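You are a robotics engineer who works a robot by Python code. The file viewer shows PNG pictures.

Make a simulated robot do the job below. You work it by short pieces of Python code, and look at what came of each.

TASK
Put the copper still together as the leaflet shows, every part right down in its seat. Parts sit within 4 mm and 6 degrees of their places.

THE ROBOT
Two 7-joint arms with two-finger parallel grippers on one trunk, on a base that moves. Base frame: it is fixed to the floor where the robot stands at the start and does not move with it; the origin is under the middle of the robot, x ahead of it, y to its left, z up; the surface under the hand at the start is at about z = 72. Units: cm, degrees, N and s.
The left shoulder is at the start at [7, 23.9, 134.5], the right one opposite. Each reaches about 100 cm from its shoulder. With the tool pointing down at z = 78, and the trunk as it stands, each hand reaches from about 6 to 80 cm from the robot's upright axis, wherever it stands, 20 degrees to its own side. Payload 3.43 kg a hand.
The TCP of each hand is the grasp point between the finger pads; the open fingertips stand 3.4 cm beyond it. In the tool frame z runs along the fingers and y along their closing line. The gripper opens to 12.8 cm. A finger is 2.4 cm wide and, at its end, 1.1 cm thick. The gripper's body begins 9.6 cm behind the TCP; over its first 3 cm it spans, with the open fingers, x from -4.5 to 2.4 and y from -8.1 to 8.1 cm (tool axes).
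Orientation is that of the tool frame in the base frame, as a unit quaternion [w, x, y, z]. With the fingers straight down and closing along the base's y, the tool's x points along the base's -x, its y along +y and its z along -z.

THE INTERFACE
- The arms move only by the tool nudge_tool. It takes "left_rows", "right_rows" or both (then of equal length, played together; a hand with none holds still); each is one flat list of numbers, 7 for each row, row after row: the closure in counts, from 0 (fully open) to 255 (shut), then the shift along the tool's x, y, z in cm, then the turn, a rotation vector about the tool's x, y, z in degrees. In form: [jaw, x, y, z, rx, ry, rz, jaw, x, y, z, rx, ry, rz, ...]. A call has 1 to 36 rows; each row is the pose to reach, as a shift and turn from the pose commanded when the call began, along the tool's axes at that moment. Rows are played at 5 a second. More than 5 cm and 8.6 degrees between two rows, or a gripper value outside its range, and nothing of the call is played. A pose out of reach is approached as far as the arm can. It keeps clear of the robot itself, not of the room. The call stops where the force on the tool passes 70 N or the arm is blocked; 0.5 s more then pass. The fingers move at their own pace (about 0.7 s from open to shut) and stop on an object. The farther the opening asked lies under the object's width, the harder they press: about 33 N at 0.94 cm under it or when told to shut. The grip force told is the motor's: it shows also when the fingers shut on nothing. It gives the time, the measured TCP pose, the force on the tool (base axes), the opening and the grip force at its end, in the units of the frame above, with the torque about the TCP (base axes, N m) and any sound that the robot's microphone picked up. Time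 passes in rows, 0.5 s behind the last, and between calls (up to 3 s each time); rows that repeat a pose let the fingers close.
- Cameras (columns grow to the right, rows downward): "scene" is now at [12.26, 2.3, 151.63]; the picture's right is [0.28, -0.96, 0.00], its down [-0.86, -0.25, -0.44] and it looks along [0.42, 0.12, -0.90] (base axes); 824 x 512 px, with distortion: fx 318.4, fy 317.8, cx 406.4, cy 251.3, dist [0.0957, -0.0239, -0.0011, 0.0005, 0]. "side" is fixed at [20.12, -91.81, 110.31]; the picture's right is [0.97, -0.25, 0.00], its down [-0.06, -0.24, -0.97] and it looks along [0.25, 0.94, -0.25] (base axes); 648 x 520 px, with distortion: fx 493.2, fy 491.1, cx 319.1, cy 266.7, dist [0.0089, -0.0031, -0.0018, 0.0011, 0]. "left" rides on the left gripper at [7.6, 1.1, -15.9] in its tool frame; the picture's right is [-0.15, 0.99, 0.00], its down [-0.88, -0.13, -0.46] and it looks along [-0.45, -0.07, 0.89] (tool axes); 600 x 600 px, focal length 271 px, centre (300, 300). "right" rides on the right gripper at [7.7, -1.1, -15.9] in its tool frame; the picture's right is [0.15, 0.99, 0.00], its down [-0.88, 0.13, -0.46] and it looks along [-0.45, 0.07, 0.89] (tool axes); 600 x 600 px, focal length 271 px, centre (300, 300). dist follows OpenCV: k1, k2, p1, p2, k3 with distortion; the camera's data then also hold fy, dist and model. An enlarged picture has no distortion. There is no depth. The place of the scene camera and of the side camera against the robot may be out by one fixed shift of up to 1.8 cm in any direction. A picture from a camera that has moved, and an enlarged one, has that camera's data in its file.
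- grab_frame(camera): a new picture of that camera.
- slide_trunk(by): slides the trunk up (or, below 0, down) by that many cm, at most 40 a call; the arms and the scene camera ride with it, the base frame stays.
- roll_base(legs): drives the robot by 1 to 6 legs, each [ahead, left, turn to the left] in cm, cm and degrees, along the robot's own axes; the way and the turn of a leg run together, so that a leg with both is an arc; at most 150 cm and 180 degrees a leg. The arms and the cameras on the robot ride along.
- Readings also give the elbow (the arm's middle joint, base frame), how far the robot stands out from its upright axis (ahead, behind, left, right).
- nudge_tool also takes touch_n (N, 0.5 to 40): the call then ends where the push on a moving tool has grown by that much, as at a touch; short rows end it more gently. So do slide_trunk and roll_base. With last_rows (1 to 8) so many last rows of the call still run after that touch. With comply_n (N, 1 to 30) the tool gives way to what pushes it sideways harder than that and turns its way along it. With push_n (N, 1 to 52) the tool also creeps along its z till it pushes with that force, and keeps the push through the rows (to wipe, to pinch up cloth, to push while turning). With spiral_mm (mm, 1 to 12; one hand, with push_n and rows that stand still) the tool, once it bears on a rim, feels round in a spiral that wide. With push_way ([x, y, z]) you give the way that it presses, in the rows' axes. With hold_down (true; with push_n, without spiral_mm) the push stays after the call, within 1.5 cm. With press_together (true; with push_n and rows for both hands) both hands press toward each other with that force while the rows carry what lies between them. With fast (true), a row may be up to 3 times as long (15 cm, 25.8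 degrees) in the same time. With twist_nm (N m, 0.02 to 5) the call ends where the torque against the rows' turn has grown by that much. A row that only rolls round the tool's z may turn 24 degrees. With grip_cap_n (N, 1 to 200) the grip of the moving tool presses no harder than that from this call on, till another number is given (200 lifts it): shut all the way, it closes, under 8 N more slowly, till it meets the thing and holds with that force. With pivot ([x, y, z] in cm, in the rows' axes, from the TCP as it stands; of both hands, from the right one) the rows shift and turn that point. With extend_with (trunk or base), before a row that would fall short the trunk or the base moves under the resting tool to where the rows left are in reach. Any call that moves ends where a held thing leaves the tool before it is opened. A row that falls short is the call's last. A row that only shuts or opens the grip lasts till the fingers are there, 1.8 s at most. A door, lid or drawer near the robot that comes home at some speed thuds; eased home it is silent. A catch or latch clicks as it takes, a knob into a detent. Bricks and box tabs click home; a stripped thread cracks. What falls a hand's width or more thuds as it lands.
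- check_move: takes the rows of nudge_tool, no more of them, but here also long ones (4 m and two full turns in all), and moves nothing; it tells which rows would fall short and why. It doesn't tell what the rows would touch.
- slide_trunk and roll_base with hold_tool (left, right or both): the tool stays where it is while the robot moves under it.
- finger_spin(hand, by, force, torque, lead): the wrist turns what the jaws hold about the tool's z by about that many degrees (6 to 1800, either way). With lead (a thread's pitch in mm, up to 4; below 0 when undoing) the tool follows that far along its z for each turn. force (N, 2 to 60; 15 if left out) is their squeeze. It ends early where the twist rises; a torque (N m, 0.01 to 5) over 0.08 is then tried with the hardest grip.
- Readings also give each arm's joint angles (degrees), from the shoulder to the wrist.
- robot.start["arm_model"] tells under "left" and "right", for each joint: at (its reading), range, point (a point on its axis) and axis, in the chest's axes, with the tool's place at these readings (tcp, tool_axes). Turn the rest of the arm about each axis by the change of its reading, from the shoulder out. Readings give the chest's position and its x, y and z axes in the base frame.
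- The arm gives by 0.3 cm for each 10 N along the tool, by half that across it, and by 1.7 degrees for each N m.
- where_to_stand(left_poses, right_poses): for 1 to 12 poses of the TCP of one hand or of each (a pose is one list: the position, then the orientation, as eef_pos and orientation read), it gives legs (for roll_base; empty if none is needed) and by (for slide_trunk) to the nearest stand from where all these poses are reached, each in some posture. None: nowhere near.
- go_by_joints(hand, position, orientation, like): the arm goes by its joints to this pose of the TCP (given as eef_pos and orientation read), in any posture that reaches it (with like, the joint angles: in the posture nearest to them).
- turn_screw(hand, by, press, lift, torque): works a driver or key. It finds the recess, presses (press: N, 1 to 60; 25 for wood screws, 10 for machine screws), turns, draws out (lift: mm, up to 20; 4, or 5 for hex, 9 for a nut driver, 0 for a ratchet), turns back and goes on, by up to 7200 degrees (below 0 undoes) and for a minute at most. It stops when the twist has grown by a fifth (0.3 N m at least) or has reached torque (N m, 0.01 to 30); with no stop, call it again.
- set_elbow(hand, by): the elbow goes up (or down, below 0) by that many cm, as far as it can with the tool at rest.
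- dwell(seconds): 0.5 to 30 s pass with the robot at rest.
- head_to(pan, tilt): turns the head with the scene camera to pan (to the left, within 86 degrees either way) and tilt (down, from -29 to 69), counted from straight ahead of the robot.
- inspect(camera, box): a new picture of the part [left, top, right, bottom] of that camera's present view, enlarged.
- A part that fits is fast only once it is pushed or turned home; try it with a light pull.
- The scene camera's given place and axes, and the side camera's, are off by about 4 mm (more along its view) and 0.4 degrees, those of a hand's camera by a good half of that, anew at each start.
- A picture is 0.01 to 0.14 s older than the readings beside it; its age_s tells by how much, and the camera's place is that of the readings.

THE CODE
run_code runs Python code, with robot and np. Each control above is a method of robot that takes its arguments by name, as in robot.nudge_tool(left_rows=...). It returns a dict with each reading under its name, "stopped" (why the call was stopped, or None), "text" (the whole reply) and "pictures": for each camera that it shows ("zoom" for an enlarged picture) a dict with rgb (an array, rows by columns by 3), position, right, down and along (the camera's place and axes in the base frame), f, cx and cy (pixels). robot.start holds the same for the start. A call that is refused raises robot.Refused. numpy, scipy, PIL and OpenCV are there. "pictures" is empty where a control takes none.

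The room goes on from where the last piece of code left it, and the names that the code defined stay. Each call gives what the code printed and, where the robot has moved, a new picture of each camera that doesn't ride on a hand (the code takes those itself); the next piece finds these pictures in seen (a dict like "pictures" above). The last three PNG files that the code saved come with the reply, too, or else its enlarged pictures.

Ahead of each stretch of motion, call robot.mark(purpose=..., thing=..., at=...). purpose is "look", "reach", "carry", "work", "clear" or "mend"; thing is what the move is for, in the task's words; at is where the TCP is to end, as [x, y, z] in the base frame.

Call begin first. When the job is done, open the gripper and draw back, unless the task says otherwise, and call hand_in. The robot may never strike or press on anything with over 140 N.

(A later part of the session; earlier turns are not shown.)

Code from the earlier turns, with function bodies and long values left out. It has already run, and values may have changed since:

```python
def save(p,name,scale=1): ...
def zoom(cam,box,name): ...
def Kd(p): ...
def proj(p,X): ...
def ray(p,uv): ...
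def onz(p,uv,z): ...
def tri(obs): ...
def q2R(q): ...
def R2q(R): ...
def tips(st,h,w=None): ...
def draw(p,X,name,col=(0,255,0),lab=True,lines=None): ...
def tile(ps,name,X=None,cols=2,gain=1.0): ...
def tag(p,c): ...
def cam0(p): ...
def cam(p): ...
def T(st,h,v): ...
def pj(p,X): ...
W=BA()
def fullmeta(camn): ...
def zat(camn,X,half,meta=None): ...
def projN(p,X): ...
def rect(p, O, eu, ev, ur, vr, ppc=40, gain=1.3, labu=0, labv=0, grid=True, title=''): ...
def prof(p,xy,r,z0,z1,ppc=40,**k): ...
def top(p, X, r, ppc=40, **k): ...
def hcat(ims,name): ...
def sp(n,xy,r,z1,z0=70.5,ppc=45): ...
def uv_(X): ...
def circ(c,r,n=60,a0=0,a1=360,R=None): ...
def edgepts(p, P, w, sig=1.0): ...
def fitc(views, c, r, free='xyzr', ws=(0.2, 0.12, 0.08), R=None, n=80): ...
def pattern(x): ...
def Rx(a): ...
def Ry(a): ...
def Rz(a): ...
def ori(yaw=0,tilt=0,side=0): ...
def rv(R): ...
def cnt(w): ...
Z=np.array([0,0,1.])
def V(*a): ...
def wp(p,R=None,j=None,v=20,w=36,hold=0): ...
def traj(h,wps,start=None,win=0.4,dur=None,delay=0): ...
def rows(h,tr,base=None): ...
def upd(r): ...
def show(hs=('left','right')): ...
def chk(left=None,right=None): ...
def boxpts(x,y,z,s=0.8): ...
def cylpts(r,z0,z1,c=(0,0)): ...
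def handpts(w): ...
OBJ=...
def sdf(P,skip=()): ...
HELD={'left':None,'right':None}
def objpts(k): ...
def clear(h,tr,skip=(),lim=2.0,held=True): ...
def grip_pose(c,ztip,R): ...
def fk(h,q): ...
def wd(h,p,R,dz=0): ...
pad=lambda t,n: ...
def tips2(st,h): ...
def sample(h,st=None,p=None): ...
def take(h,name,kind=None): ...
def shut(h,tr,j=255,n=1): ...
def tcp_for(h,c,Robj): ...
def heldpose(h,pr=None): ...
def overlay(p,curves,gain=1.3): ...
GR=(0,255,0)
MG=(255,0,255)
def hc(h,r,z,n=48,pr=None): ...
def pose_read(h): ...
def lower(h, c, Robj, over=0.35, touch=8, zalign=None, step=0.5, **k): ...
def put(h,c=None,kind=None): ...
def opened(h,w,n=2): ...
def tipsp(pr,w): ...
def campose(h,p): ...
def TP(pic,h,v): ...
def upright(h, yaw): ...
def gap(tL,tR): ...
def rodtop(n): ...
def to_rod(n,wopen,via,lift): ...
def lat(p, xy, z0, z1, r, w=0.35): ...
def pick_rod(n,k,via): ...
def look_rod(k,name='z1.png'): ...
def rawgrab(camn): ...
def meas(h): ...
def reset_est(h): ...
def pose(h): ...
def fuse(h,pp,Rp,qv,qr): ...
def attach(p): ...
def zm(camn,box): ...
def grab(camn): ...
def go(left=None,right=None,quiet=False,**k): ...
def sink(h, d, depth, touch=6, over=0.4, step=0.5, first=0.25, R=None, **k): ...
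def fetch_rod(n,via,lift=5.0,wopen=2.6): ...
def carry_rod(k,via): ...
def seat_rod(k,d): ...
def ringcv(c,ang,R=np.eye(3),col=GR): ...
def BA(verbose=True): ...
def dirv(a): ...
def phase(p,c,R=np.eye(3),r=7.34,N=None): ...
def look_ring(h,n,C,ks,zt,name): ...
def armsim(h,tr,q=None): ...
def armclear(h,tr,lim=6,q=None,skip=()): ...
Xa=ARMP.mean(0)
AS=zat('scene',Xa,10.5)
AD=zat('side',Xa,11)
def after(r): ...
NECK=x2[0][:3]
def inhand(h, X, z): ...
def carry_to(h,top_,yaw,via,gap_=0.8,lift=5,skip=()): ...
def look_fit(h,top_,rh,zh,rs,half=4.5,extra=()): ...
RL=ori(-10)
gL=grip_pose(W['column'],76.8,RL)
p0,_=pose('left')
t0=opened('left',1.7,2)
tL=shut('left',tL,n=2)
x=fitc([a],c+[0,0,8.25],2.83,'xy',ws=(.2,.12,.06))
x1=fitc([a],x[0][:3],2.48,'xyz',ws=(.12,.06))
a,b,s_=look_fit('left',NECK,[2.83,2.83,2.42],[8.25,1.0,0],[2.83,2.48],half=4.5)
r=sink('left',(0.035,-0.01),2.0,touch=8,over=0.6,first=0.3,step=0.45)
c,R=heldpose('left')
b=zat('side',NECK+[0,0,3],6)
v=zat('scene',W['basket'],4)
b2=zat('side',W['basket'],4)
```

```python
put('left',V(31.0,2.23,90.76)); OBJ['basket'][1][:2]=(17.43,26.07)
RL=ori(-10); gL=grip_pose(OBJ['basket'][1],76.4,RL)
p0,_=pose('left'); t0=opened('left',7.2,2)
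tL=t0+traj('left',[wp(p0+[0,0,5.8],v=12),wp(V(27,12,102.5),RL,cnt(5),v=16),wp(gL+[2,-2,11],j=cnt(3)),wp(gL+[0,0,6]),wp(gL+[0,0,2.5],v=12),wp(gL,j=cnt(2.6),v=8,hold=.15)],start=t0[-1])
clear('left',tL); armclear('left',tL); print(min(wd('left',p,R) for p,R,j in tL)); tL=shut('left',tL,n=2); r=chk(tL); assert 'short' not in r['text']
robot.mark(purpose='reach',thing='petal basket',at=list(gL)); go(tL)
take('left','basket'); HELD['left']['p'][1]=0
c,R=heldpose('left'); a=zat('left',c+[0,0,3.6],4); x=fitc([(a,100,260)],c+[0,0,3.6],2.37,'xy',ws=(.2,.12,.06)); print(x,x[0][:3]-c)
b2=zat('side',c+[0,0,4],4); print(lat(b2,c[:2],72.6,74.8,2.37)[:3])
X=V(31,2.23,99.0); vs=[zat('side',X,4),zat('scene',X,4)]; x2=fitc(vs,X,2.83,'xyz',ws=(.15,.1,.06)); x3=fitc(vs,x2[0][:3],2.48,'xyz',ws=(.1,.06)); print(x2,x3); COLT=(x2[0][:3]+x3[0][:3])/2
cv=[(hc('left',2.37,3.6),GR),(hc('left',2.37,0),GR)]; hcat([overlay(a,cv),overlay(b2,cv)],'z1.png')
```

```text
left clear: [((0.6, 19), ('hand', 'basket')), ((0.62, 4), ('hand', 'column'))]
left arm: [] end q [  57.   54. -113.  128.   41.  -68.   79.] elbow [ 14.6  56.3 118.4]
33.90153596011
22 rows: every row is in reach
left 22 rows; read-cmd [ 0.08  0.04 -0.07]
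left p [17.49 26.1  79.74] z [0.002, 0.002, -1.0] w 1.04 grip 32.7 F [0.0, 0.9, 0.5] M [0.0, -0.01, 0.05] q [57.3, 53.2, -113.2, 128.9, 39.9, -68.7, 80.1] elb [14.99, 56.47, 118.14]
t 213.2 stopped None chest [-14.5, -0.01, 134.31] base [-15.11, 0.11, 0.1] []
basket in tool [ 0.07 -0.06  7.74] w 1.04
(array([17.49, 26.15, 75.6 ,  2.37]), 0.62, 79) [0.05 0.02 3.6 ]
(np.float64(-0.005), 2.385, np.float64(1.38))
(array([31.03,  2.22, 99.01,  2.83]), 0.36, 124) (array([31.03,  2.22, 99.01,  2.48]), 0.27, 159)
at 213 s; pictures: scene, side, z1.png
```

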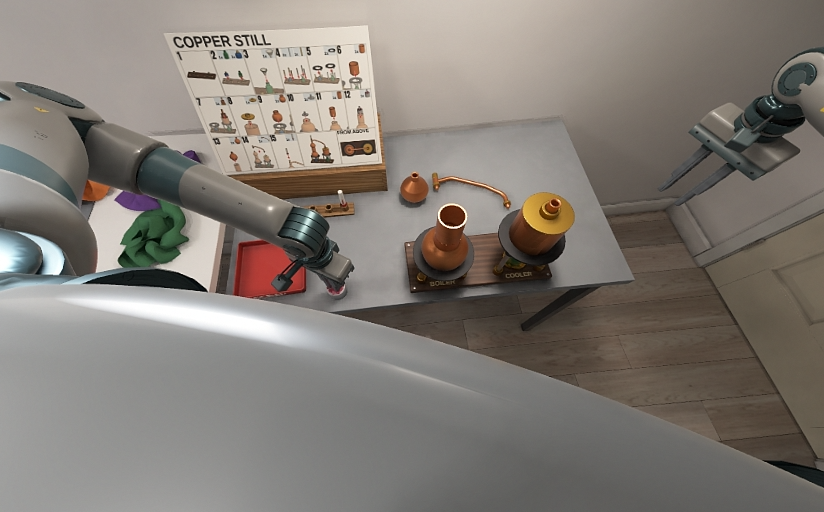

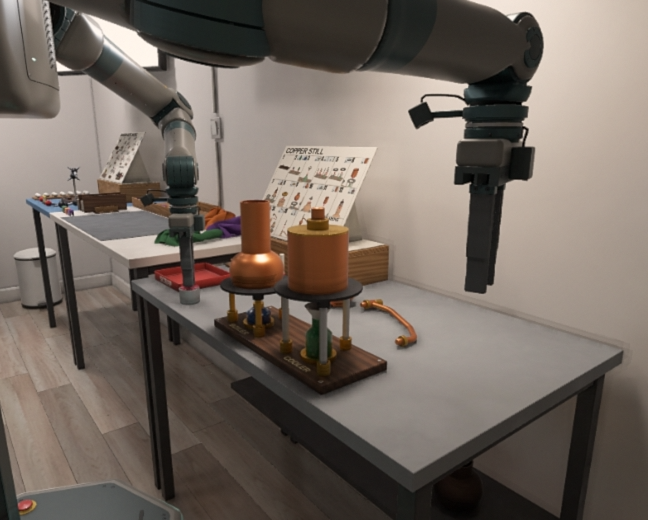

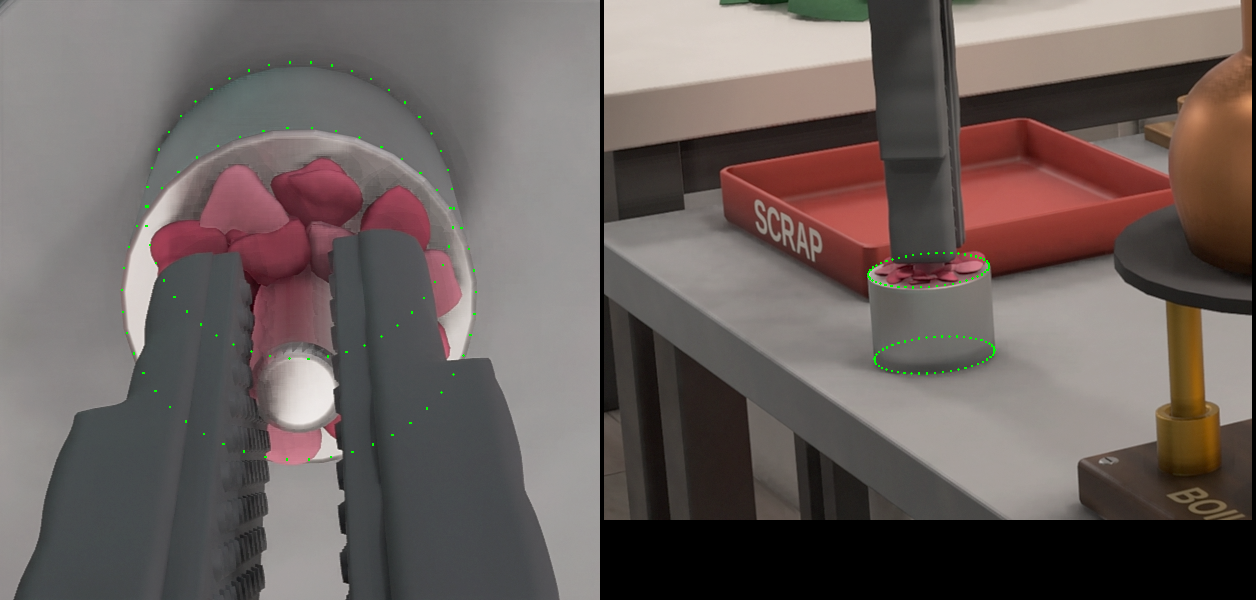

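```python
inhand('left',V(17.47,26.14,75.6),3.6)
c=carry_to('left',COLT,0,[(22,21,85),(27.5,11,102.5)],lift=4)
a,b,s_=look_fit('left',COLT,[2.37,2.37],[3.6,0],[2.83,2.48],half=4.5)
print(lat(b,COLT[:2],c[2]+.6,c[2]+2.8,2.37)[:3],lat(b,COLT[:2],COLT[2]-2,COLT[2]-.5,2.83)[:3]); print(fitc([(a,110,250)],COLT,2.83,'xy',ws=(.15,.08))[0][:3]-COLT)
```

```text
[0.05 0.02 7.74]
left clear: [((0.3, 0), ('held', 'table')), ((0.85, 18), ('held', 'column'))]
left arm: [] end q [ 88.  21. -93. 120.  86. -88.  89.] elbow [ 33.2  35.8 132.7]
wrist 34.6
19 rows: every row is in reach
left 19 rows; read-cmd [-0.03  0.1   0.08]
left p [ 31.02   2.27 107.62] z [0.004, 0.003, -1.0] w 1.04 grip 33.4 F [-0.2, -0.5, -0.4] M [0.02, 0.03, 0.01] q [88.1, 20.6, -92.2, 120.9, 86.5, -88.6, 90.3] elb [33.04, 35.97, 132.63]
t 217.3 stopped None chest [-14.48, -0.23, 134.18] base [-15.11, 0.11, 0.1] []
offset [-0.02  0.1   0.87] [-0. -0.  1.]
(np.float64(-0.065), 2.385, np.float64(0.998)) (np.float64(-0.04), 2.83, np.float64(1.831))
[-0.02  0.04  0.  ]
at 217 s; pictures: scene, side, z1.png, z2.png, z3.png
```

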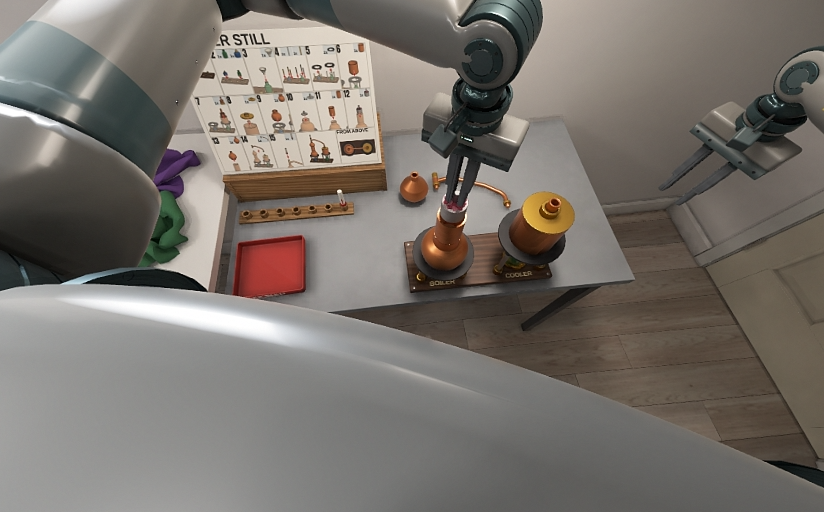

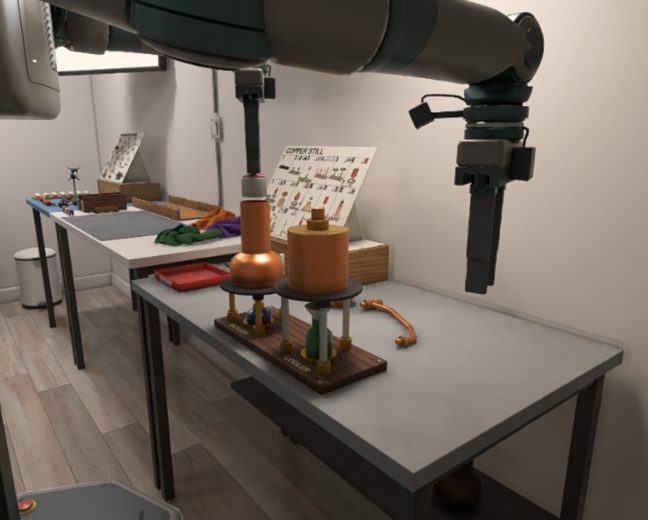

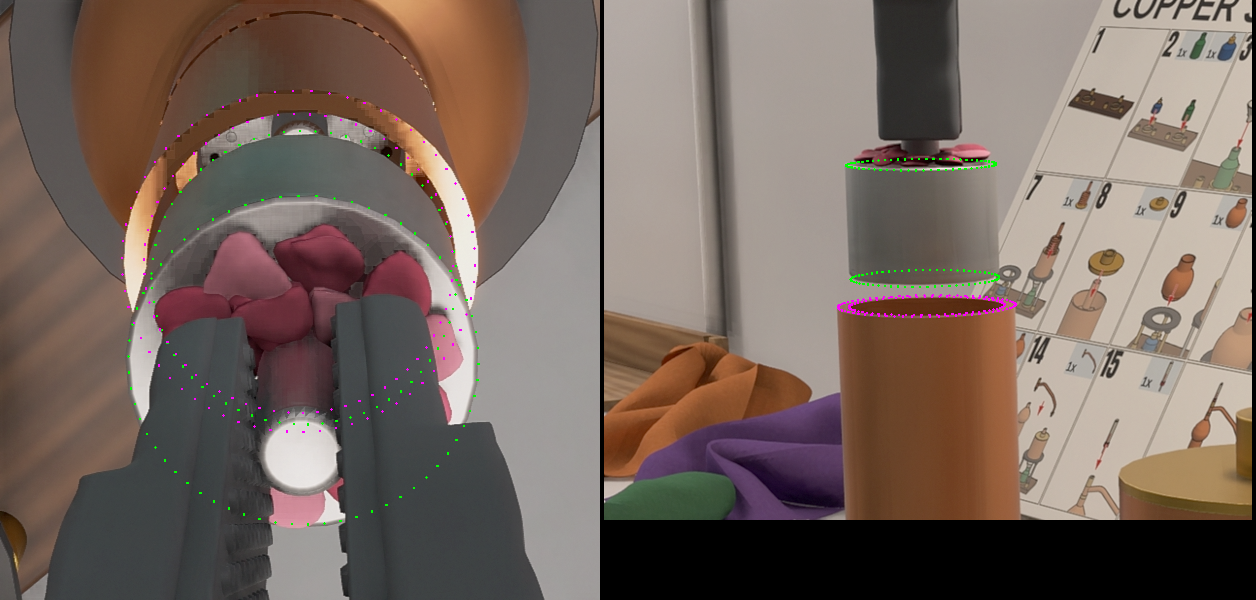

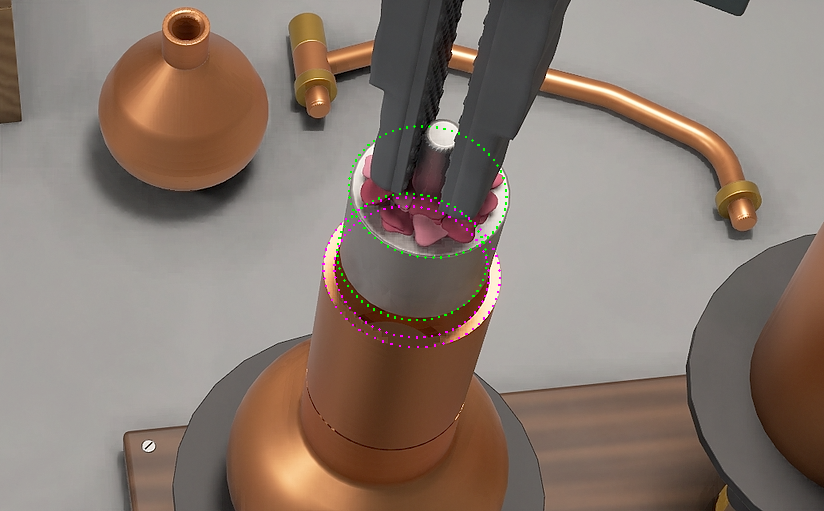

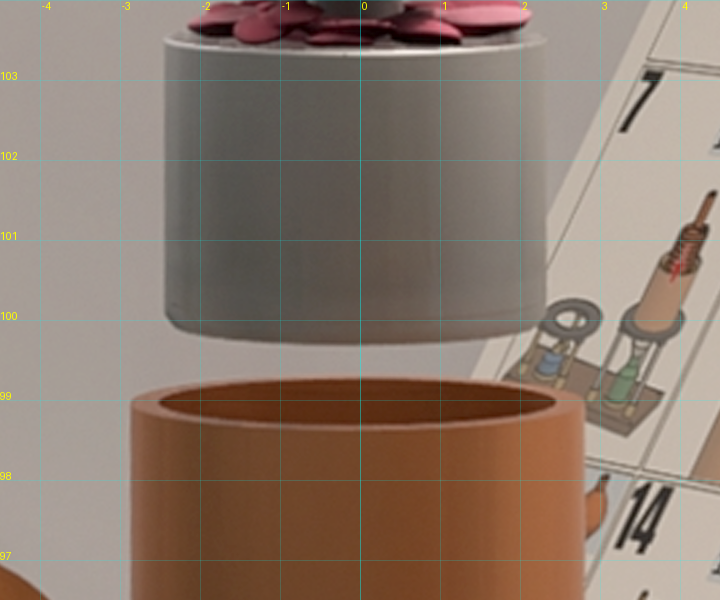

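```python
robot.mark(purpose='carry',thing='basket into the column',at=list(pose('left')[0]-[0,0,7.5]))
r=sink('left',(0.02,-0.06),7.5,touch=6,over=0.7,first=0.35,step=0.5); c,R=heldpose('left'); print(c-COLT, c[2]-90.76)
a=zat('left',COLT,4); s_=zat('scene',COLT,4); hcat([overlay(a,[]),overlay(s_,[])],'z1.png')
```

```text
left 17 rows; read-cmd [-0.06 -0.19  0.67]
left p [ 30.98   2.02 100.09] z [0.002, 0.004, -1.0] w 1.04 grip 33.1 F [0.3, 0.4, 0.9] M [0.01, 0.04, -0.02] q [81.2, 20.1, -96.9, 118.7, 77.5, -85.5, 89.5] elb [32.73, 35.9, 127.35]
t 221.2 stopped stopped in row 17 (left hand): the force on the tool changed by as much as was asked; the commanded pose now lies on the row's line, as far along as the tool got chest [-14.45, -0.22, 134.17] base [-15.11, 0.11, 0.1] []
went down 7.53 of 7.5
[-0.08 -0.15 -6.66] 1.588739669787529
at 221 s; pictures: scene, side, z1.png
```

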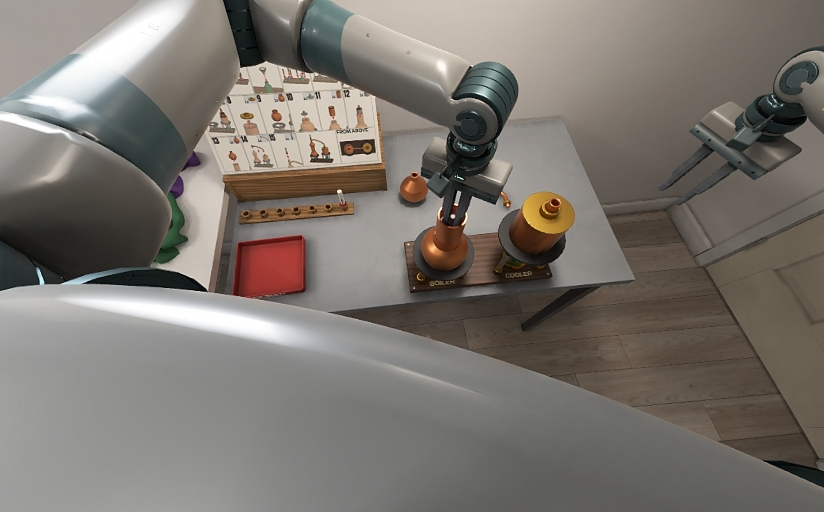

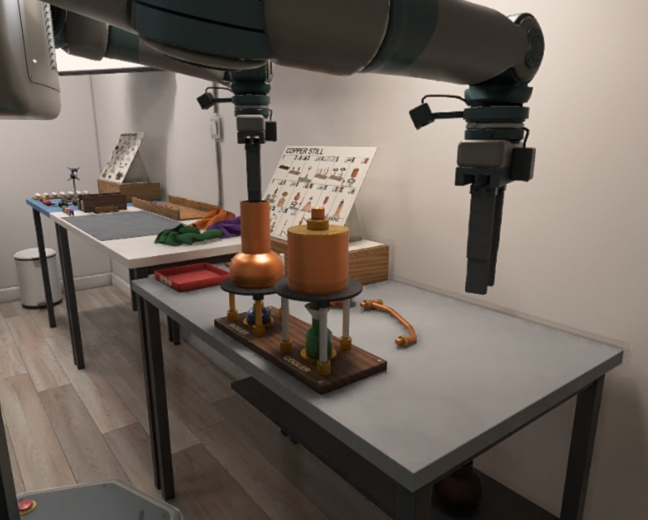

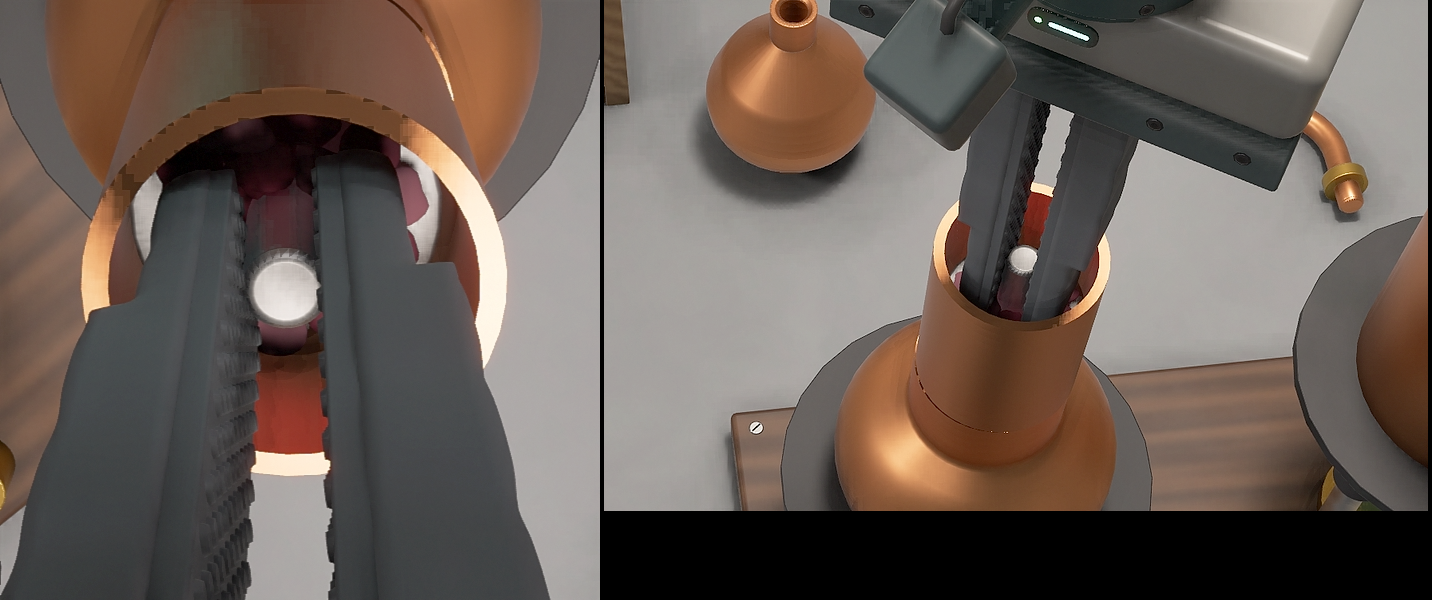

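```python
put('left',V(31.0,2.18,92.38))
RL=ori(-10); gL=grip_pose(W['onion'],80.2,RL)
p0,_=pose('left'); t0=opened('left',1.6,2)
tL=t0+traj('left',[wp(p0+[0,0,4.6],v=9),wp(p0+[1,.8,6.2],v=12),wp(V(43,10,102),RL,cnt(4),v=18),wp(gL+[-.5,0,7]),wp(gL+[0,0,2.5],v=12),wp(gL,j=cnt(3.6),v=8,hold=.15)],start=t0[-1])
clear('left',tL); armclear('left',tL); print([(np.round(p-p0,2).tolist(),round(12.8*(1-j/255),1)) for p,R,j in tL[:9]]); tL=shut('left',tL,n=2); r=chk(tL); assert 'short' not in r['text']
robot.mark(purpose='reach',thing='onion head',at=list(gL)); go(tL)
take('left','onion'); HELD['left']['p'][1]=0
c,R=heldpose('left'); a=zat('left',c+[0,0,8],4.5); x=fitc([a],c+[0,0,9.83],1.08,'xy',ws=(.2,.12,.06)); print(x,x[0][:3]-c)
vs=[zat('side',COLT,4),zat('scene',COLT,4)]; x2=fitc(vs,COLT,2.83,'xyz',ws=(.15,.1,.06)); x3=fitc(vs,x2[0][:3],2.48,'xyz',ws=(.1,.06)); print(x2,x3); COLT=(x2[0][:3]+x3[0][:3])/2
cv=[(hc('left',1.08,9.83),GR),(hc('left',4.12,3.7),GR)]; hcat([overlay(a,cv),overlay(vs[1],[(circ(V(*COLT[:2],92.38+6.3),.55,20),GR),(circ(V(*COLT[:2],92.38+3.6),2.37,50),GR)])],'z1.png')
```

```text
left clear: [((-2.23, 0), ('hand', 'column')), ((0.04, 0), ('hand', 'basket')), ((0.2, 19), ('hand', 'onion'))]
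left arm: [] end q [ 70.  23. -98.  71.  77. -69.  41.] elbow [ 30.1  37.5 120. ]
[([0.0, 0.0, 0.0], 1.6), ([0.0, 0.0, 0.0], 1.6), ([0.0, 0.0, 0.48], 1.6), ([0.0, 0.0, 1.72], 1.6), ([0.05, 0.04, 3.44], 1.6), ([0.63, 0.48, 5.0], 1.6), ([2.35, 1.66, 5.44], 1.9), ([4.92, 3.35, 4.67], 2.5), ([7.66, 5.14, 3.61], 3.0)]
22 rows: every row is in reach
left 22 rows; read-cmd [ 0.07 -0.01  0.08]
left p [52.28 15.36 83.66] z [-0.0, -0.002, -1.0] w 2.14 grip 33.0 F [0.4, 0.3, 0.4] M [-0.01, -0.02, 0.02] q [70.5, 23.5, -98.4, 71.9, 77.0, -69.2, 41.9] elb [30.17, 38.28, 119.9]
t 226.5 stopped None chest [-14.44, -0.18, 134.15] base [-15.11, 0.11, 0.1] []
onion in tool [ 0.06  0.02 11.66] w 2.14
(array([52.21, 15.38, 81.83,  1.08]), 1.46, 75) [-0.01  0.02  9.83]
(array([31.04,  2.2 , 99.01,  2.83]), 0.39, 122) (array([31.05,  2.21, 99.  ,  2.48]), 0.34, 155)
at 227 s; pictures: scene, side, z1.png
```

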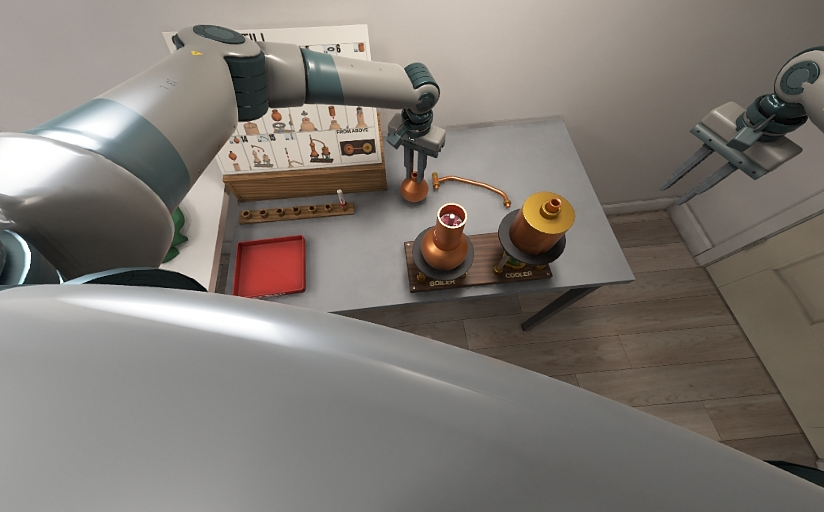

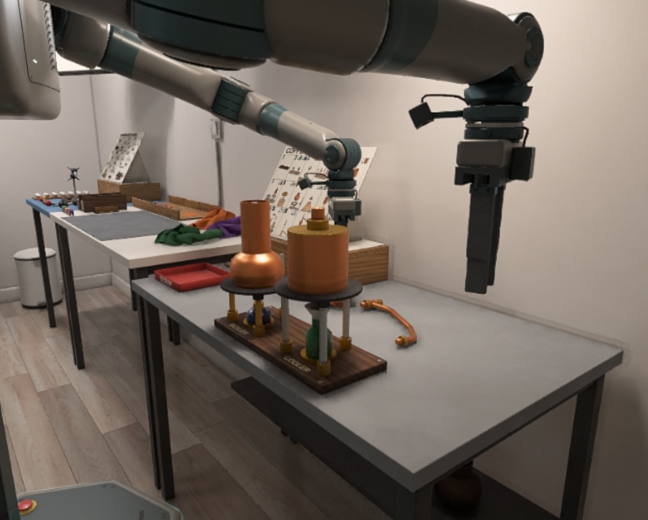

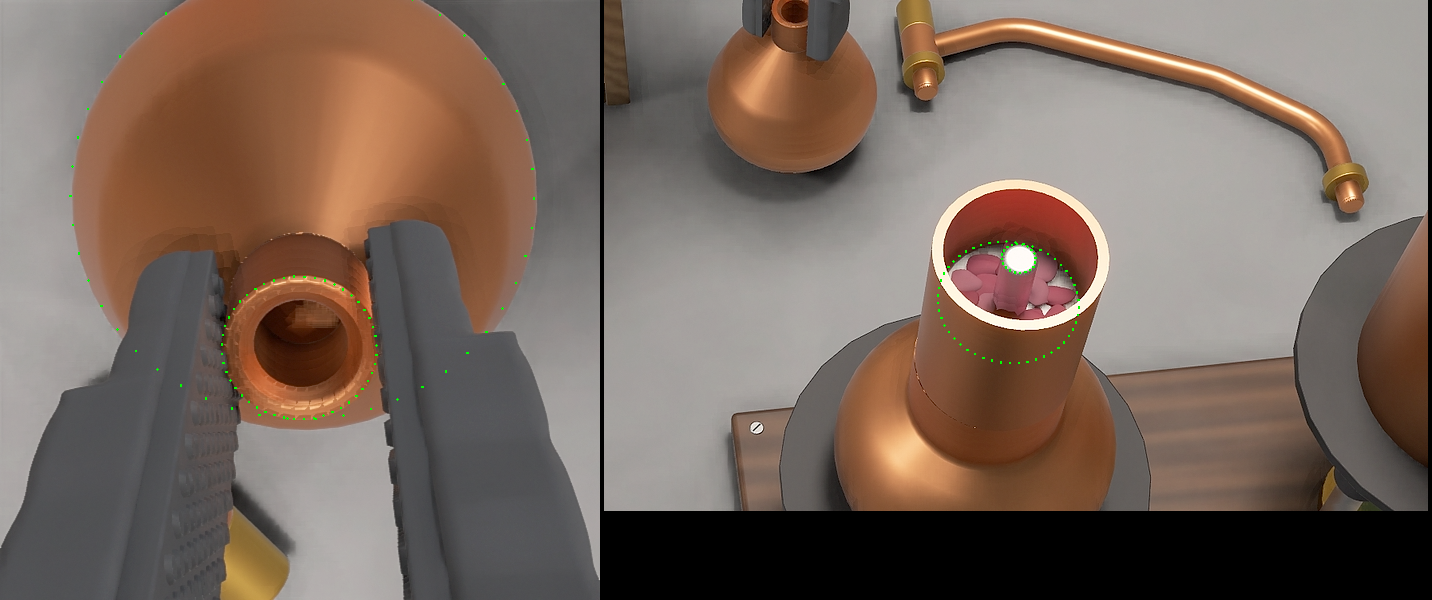

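```python
c=carry_to('left',COLT,0,[(48,12.5,88),(37.5,6.5,103)],lift=5)
a,b,s_=look_fit('left',COLT,[2.42,4.12,1.08],[0,3.7,9.83],[2.83,2.48],half=4.8)
print(lat(b,COLT[:2],c[2]+.35,c[2]+.9,2.42)[:3],lat(b,COLT[:2],c[2]+3.4,c[2]+4,4.12)[:3],lat(b,COLT[:2],COLT[2]-2,COLT[2]-.5,2.83)[:3])
a2=zat('left',COLT-[0,0,8],9); overlay(a2,[(circ(V(*NECK[:2],85.3),5.38,90),MG),(circ(W['ring1p'],7.34,90),MG),(hc('left',4.12,3.7,80),GR)]).save('z1.png')
```

```text
left clear: [((0.29, 0), ('held', 'table')), ((0.85, 18), ('held', 'column'))]
left arm: [] end q [ 92.  21. -90. 120.  91. -89.  89.] elbow [ 33.2  36.  135.3]
wrist 44.4
19 rows: every row is in reach
left 19 rows; read-cmd [-0.09 -0.05  0.1 ]
left p [ 31.03   2.17 111.55] z [0.0, -0.0, -1.0] w 2.14 grip 33.3 F [-0.5, -0.7, -1.3] M [-0.02, 0.0, 0.03] q [91.1, 20.6, -89.4, 120.9, 91.1, -90.3, 90.1] elb [33.14, 35.98, 135.03]
t 230.6 stopped None chest [-14.34, -0.22, 134.37] base [-15.11, 0.11, 0.1] []
offset [-0.07 -0.03  0.88] [-0. -0.  1.]
(np.float64(-0.08), 2.42, np.float64(2.201)) (np.float64(-0.075), 4.135, np.float64(1.5)) (np.float64(-0.05), 2.83, np.float64(1.814))
at 231 s; pictures: scene, side, z2.png, z3.png, z1.png
```

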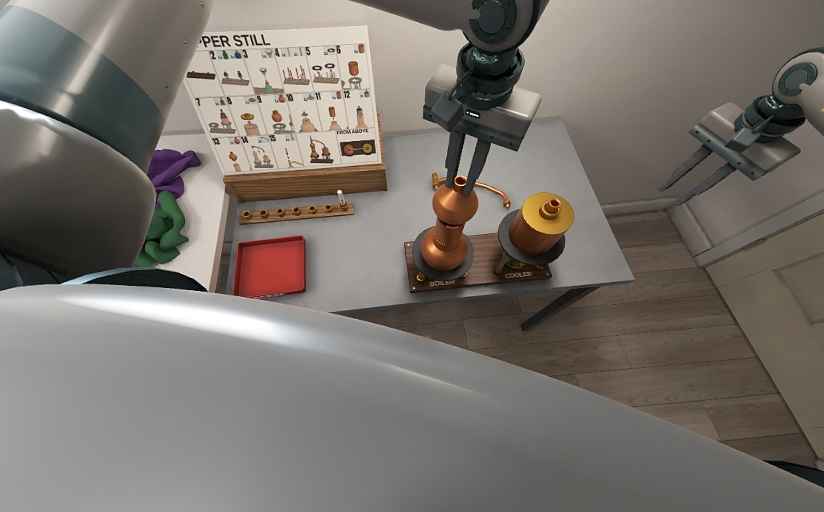

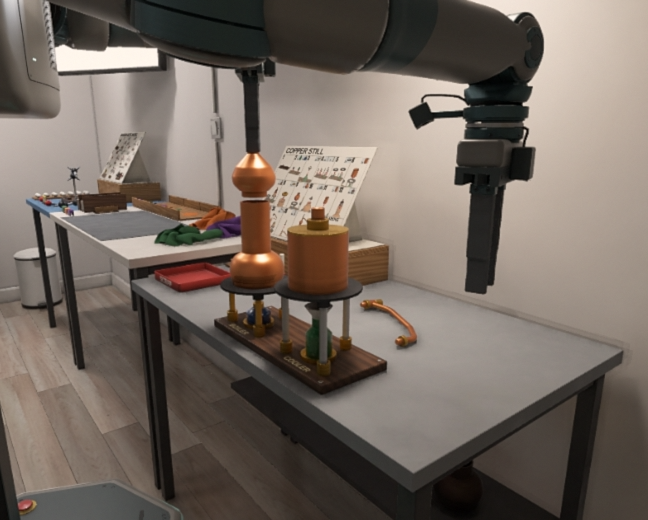

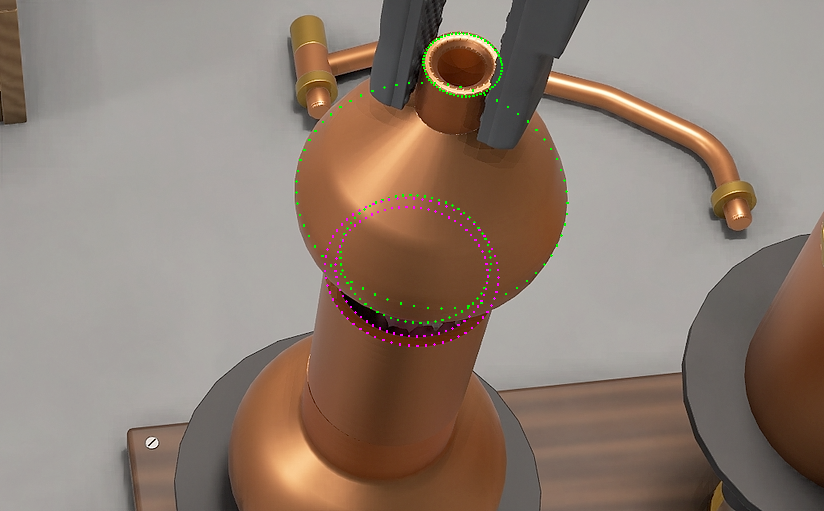

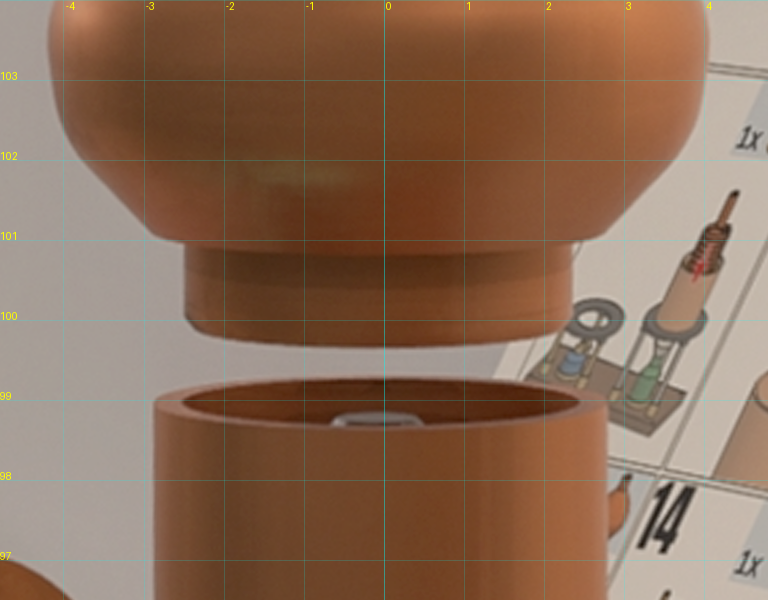

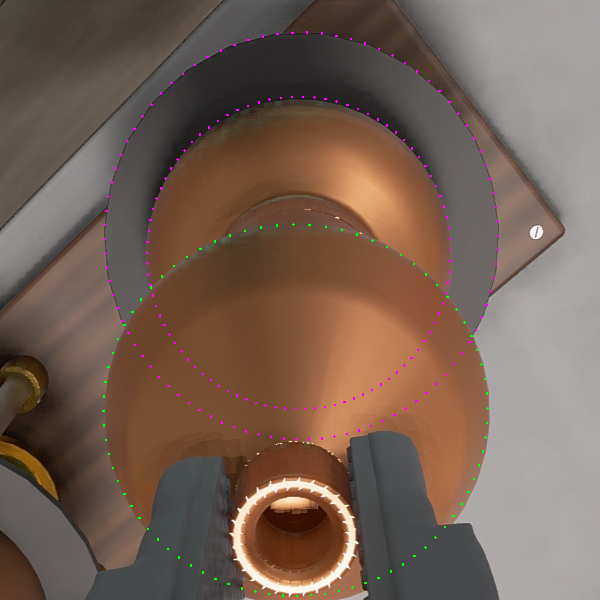

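```python
robot.mark(purpose='carry',thing='onion head onto the column',at=list(pose('left')[0]-[0,0,2.1]))
r=sink('left',(0.03,0.02),2.1,touch=8,over=0.6,first=0.35,step=0.45); c,R=heldpose('left'); print(c-COLT)
b=zat('side',COLT+[0,0,3],6); prof(b,COLT[:2],4.8,96,109,55).save('z3.png')
AS2=zat('scene',Xa,10.5)
P1=zat('scene',V(58.5,10.2,73),2); P2=zat('scene',V(56.5,-11.7,73),2); D1=zat('side',V(58.5,10.2,73),2); D2=zat('side',V(56.5,-11.7,73),2)
tile([P1,P2],'z1.png'); tile([D1,D2],'z2.png')
```

```text
left 6 rows; read-cmd [ 0.08 -0.05  0.55]
left p [ 31.1    2.16 109.39] z [0.0, -0.0, -1.0] w 2.14 grip 33.2 F [-0.3, -0.6, -0.1] M [0.03, -0.03, 0.0] q [89.7, 20.6, -91.4, 120.6, 88.8, -88.8, 89.9] elb [33.13, 36.0, 134.02]
t 232.6 stopped stopped in row 6 (left hand): the force on the tool changed by as much as was asked; the commanded pose now lies on the row's line, as far along as the tool got chest [-14.33, -0.21, 134.38] base [-15.11, 0.11, 0.1] []
went down 2.15 of 2.1
[-0.   -0.03 -1.27]
at 233 s; pictures: scene, side, z3.png, z1.png, z2.png
```

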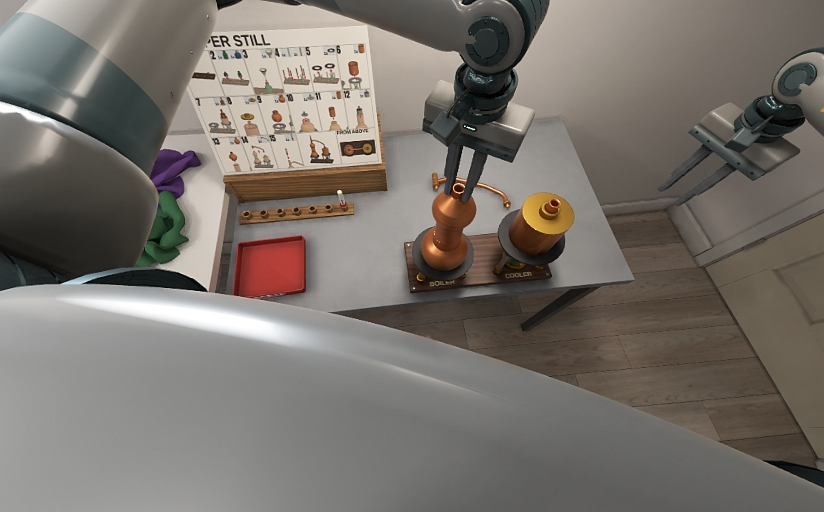

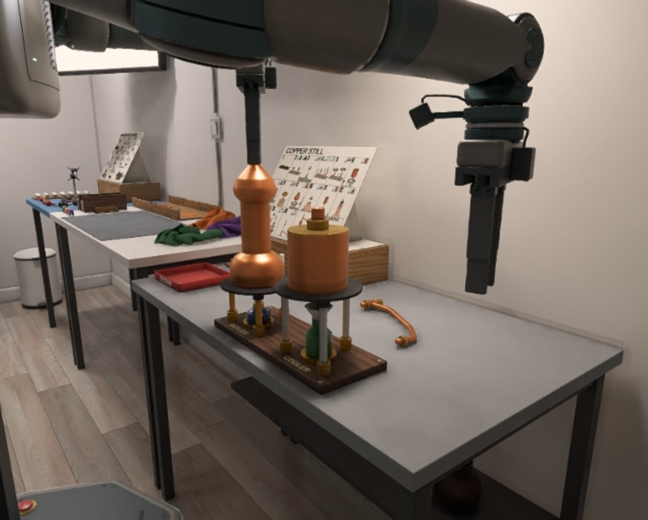

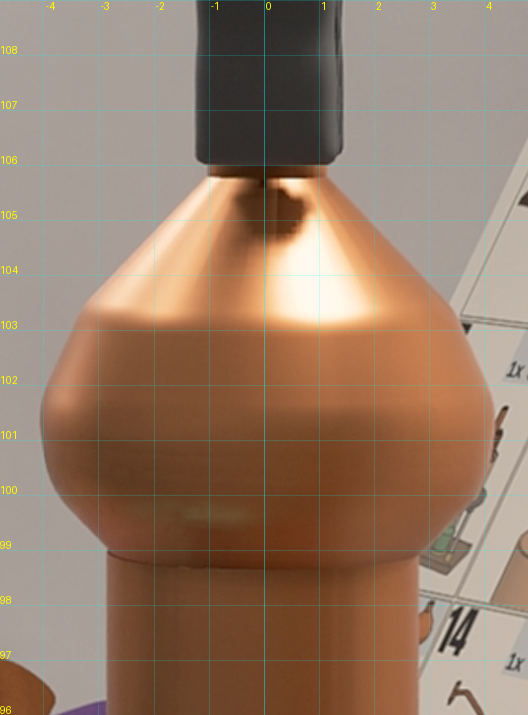

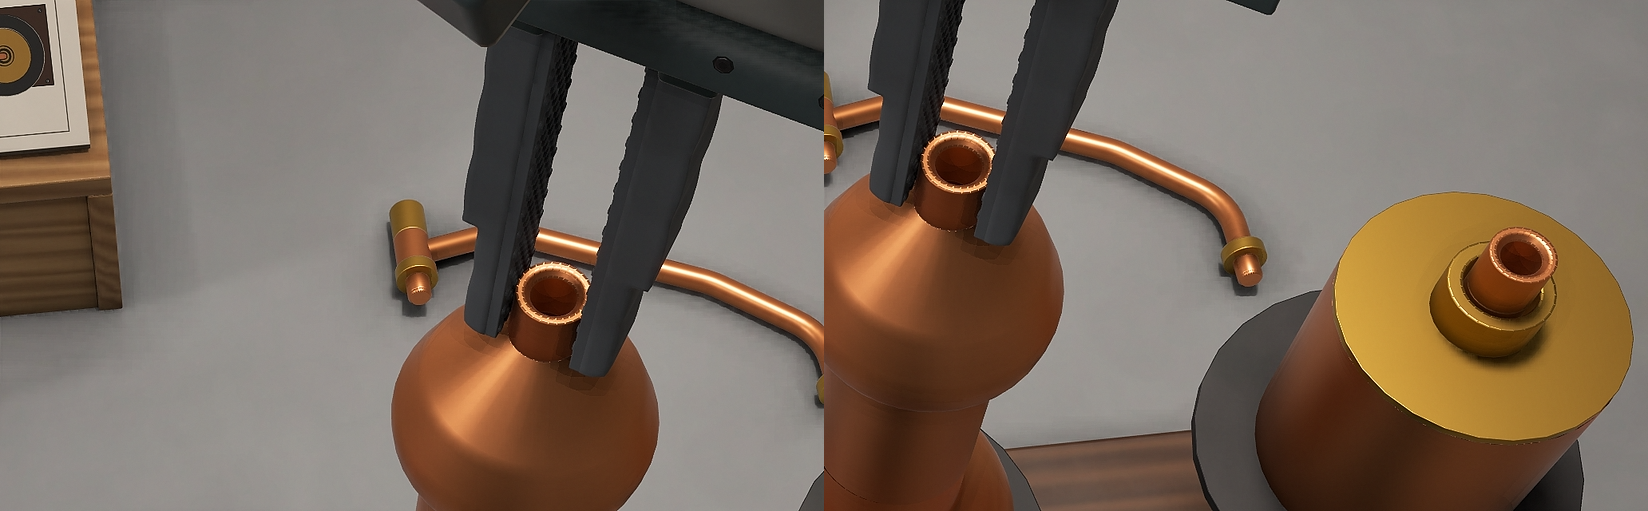

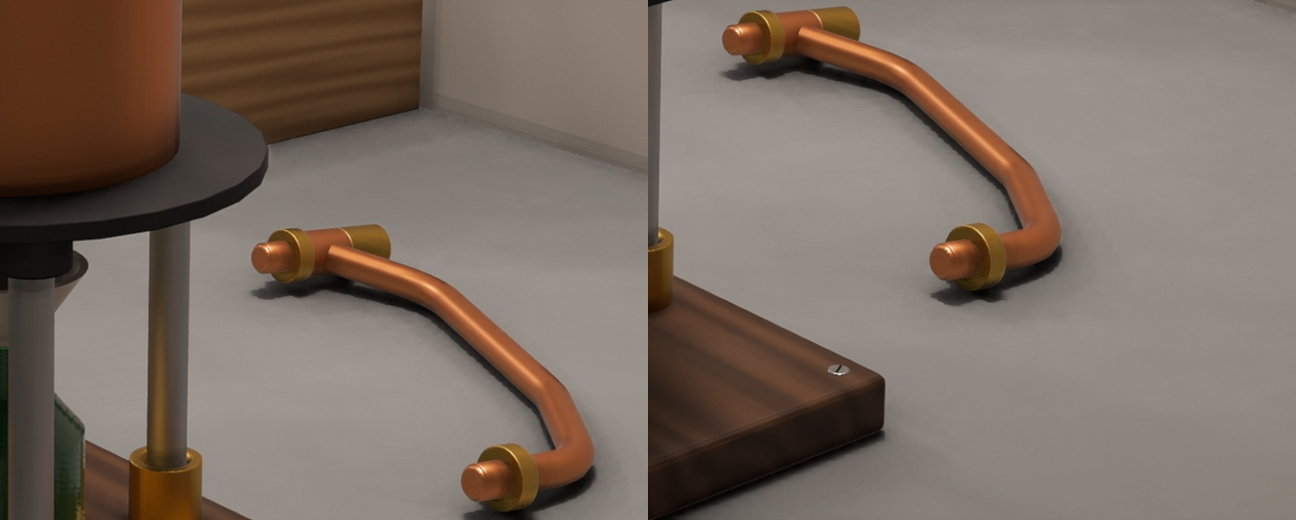

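```python
def rpx(p,u,v): return tuple(projN(p,V(64-v/42,15-u/42,72.9)[None])[0])
t1,e1=tri([(AS,rpx(AS,235,337)),(D1,(261,258)),(P1,(419,293))]); t2,e2=tri([(AS,rpx(AS,1139,361)),(D1,(475,484)),(D2,(297,261)),(P2,(425,275))])
print(t1,e1,t2,e2,np.linalg.norm(t1-t2),np.hypot(20,7.8))
# model frame: x span (tee->cooler), z up, origin tee spigot's tip
Lt=np.linalg.norm(t2-t1); ang=np.arctan2(7.8,20); e=(t2-t1)/Lt
def frame(roll):
    h=np.cross(Z,e); h/=np.linalg.norm(h); k=np.cross(e,h); w=np.cos(np.radians(roll))*h-np.sin(np.radians(roll))*k   # in-plane, away from robot
    ax=np.cos(ang)*e+np.sin(ang)*w; az=-np.sin(ang)*e+np.cos(ang)*w; return np.c_[ax,np.cross(az,ax),az]
def unpl(p,uv,F):
    c,v=ray(p,uv); t=((t1-c)@F[:,1])/(v@F[:,1]); return (c+t*v-t1)@F
for roll in(3,4,5,6,7):
    F=frame(roll); A_=[unpl(AS,rpx(AS,u,v),F) for u,v in((440,110.5),(800,117.5))]; B_=[unpl(AD,(u/2,v/2),F) for u,v in((690,461),(790,553))]
    d=A_[1]-A_[0]; d/=np.linalg.norm(d); print(roll,A_[0],A_[1],[round(float(np.cross(d,b-A_[0])[1]),2) for b in B_],'z',(t1+F@A_[0])[2].round(2),(t1+F@A_[1])[2].round(2))
```

```text
[55.68  9.33 73.58] [0.07, 0.01, 0.08] [ 55.32 -12.1   73.23] [0.09, 0.03, 0.06, 0.05] 21.429385672862512 21.46718425877041
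3 [6.43 0.   3.49] [14.42 -0.    0.44] [0.16, 0.2] z 73.21 73.07
4 [ 6.45 -0.    3.55] [14.45 -0.    0.51] [0.12, 0.15] z 73.11 72.96
5 [ 6.48 -0.    3.62] [14.49 -0.    0.57] [0.07, 0.11] z 73.0 72.86
6 [6.5 0.  3.7] [14.52 -0.    0.64] [0.02, 0.06] z 72.9 72.75
7 [ 6.53 -0.    3.77] [14.56 -0.    0.72] [-0.03, 0.0] z 72.79 72.64
at 233 s; pictures: none, as the robot has not moved
```

```python
put('left',V(31.06,2.18,97.77))
FA=frame(6.5); OA=t1.copy()
CL=np.array([[0,0,0],[0,0,5.6],[0,0,2.9],[3.2,0,3.9],[5.3,0,4.1],[6.5,0,3.73],[14.55,0,.68],[18.9,0,-2.3],[19.8,0,-3.6],[20,0,-5],[20,0,-7.8]])
for u,v in((155,104),(215,217),(350,125),(400,110),(830,118),(1010,166),(1070,200),(1105,262)): print(unpl(AS,rpx(AS,u,v),FA),end=' ')
print()
p0,_=pose('left'); t0=opened('left',3.6,2)
tL=t0+traj('left',[wp(p0+[0,0,4.2],v=12),wp(V(30,16,110),v=18),wp(V(29.6,33.4,92),ori(-10),cnt(3))],start=t0[-1])
tR=traj('right',[wp(V(54,-22,101),ori(-70,-5)),wp(V(50.5,-3,95),ori(-90.9,-10),cnt(3.2))],dur=len(tL),delay=.6)
clear('left',tL); clear('right',tR); armclear('left',tL,lim=9); armclear('right',tR,lim=9); print(min(gap(tL,tR))); r=chk(tL,tR)
```

```text
[ 0.19 -0.    6.17] [ 0.55 -0.    2.96] [ 4.37 -0.    4.1 ] [ 5.62 -0.    4.07] [15.21 -0.    0.43] [18.82 -0.   -2.18] [19.85 -0.   -3.48] [20.06 -0.   -5.24] 
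left clear: [((0.22, 0), ('hand', 'onion'))]
right clear: []
left arm: [] end q [  72.   63. -102.  123.   68.  -72.   54.] elbow [ 12.9  60.4 127.3]
right arm: [] end q [  60.   16.  -65.   81. -116.   91.  -33.] elbow [ 29.3 -33.2 114.4]
27.7
16 rows: every row is in reach
at 233 s; pictures: scene, side
```

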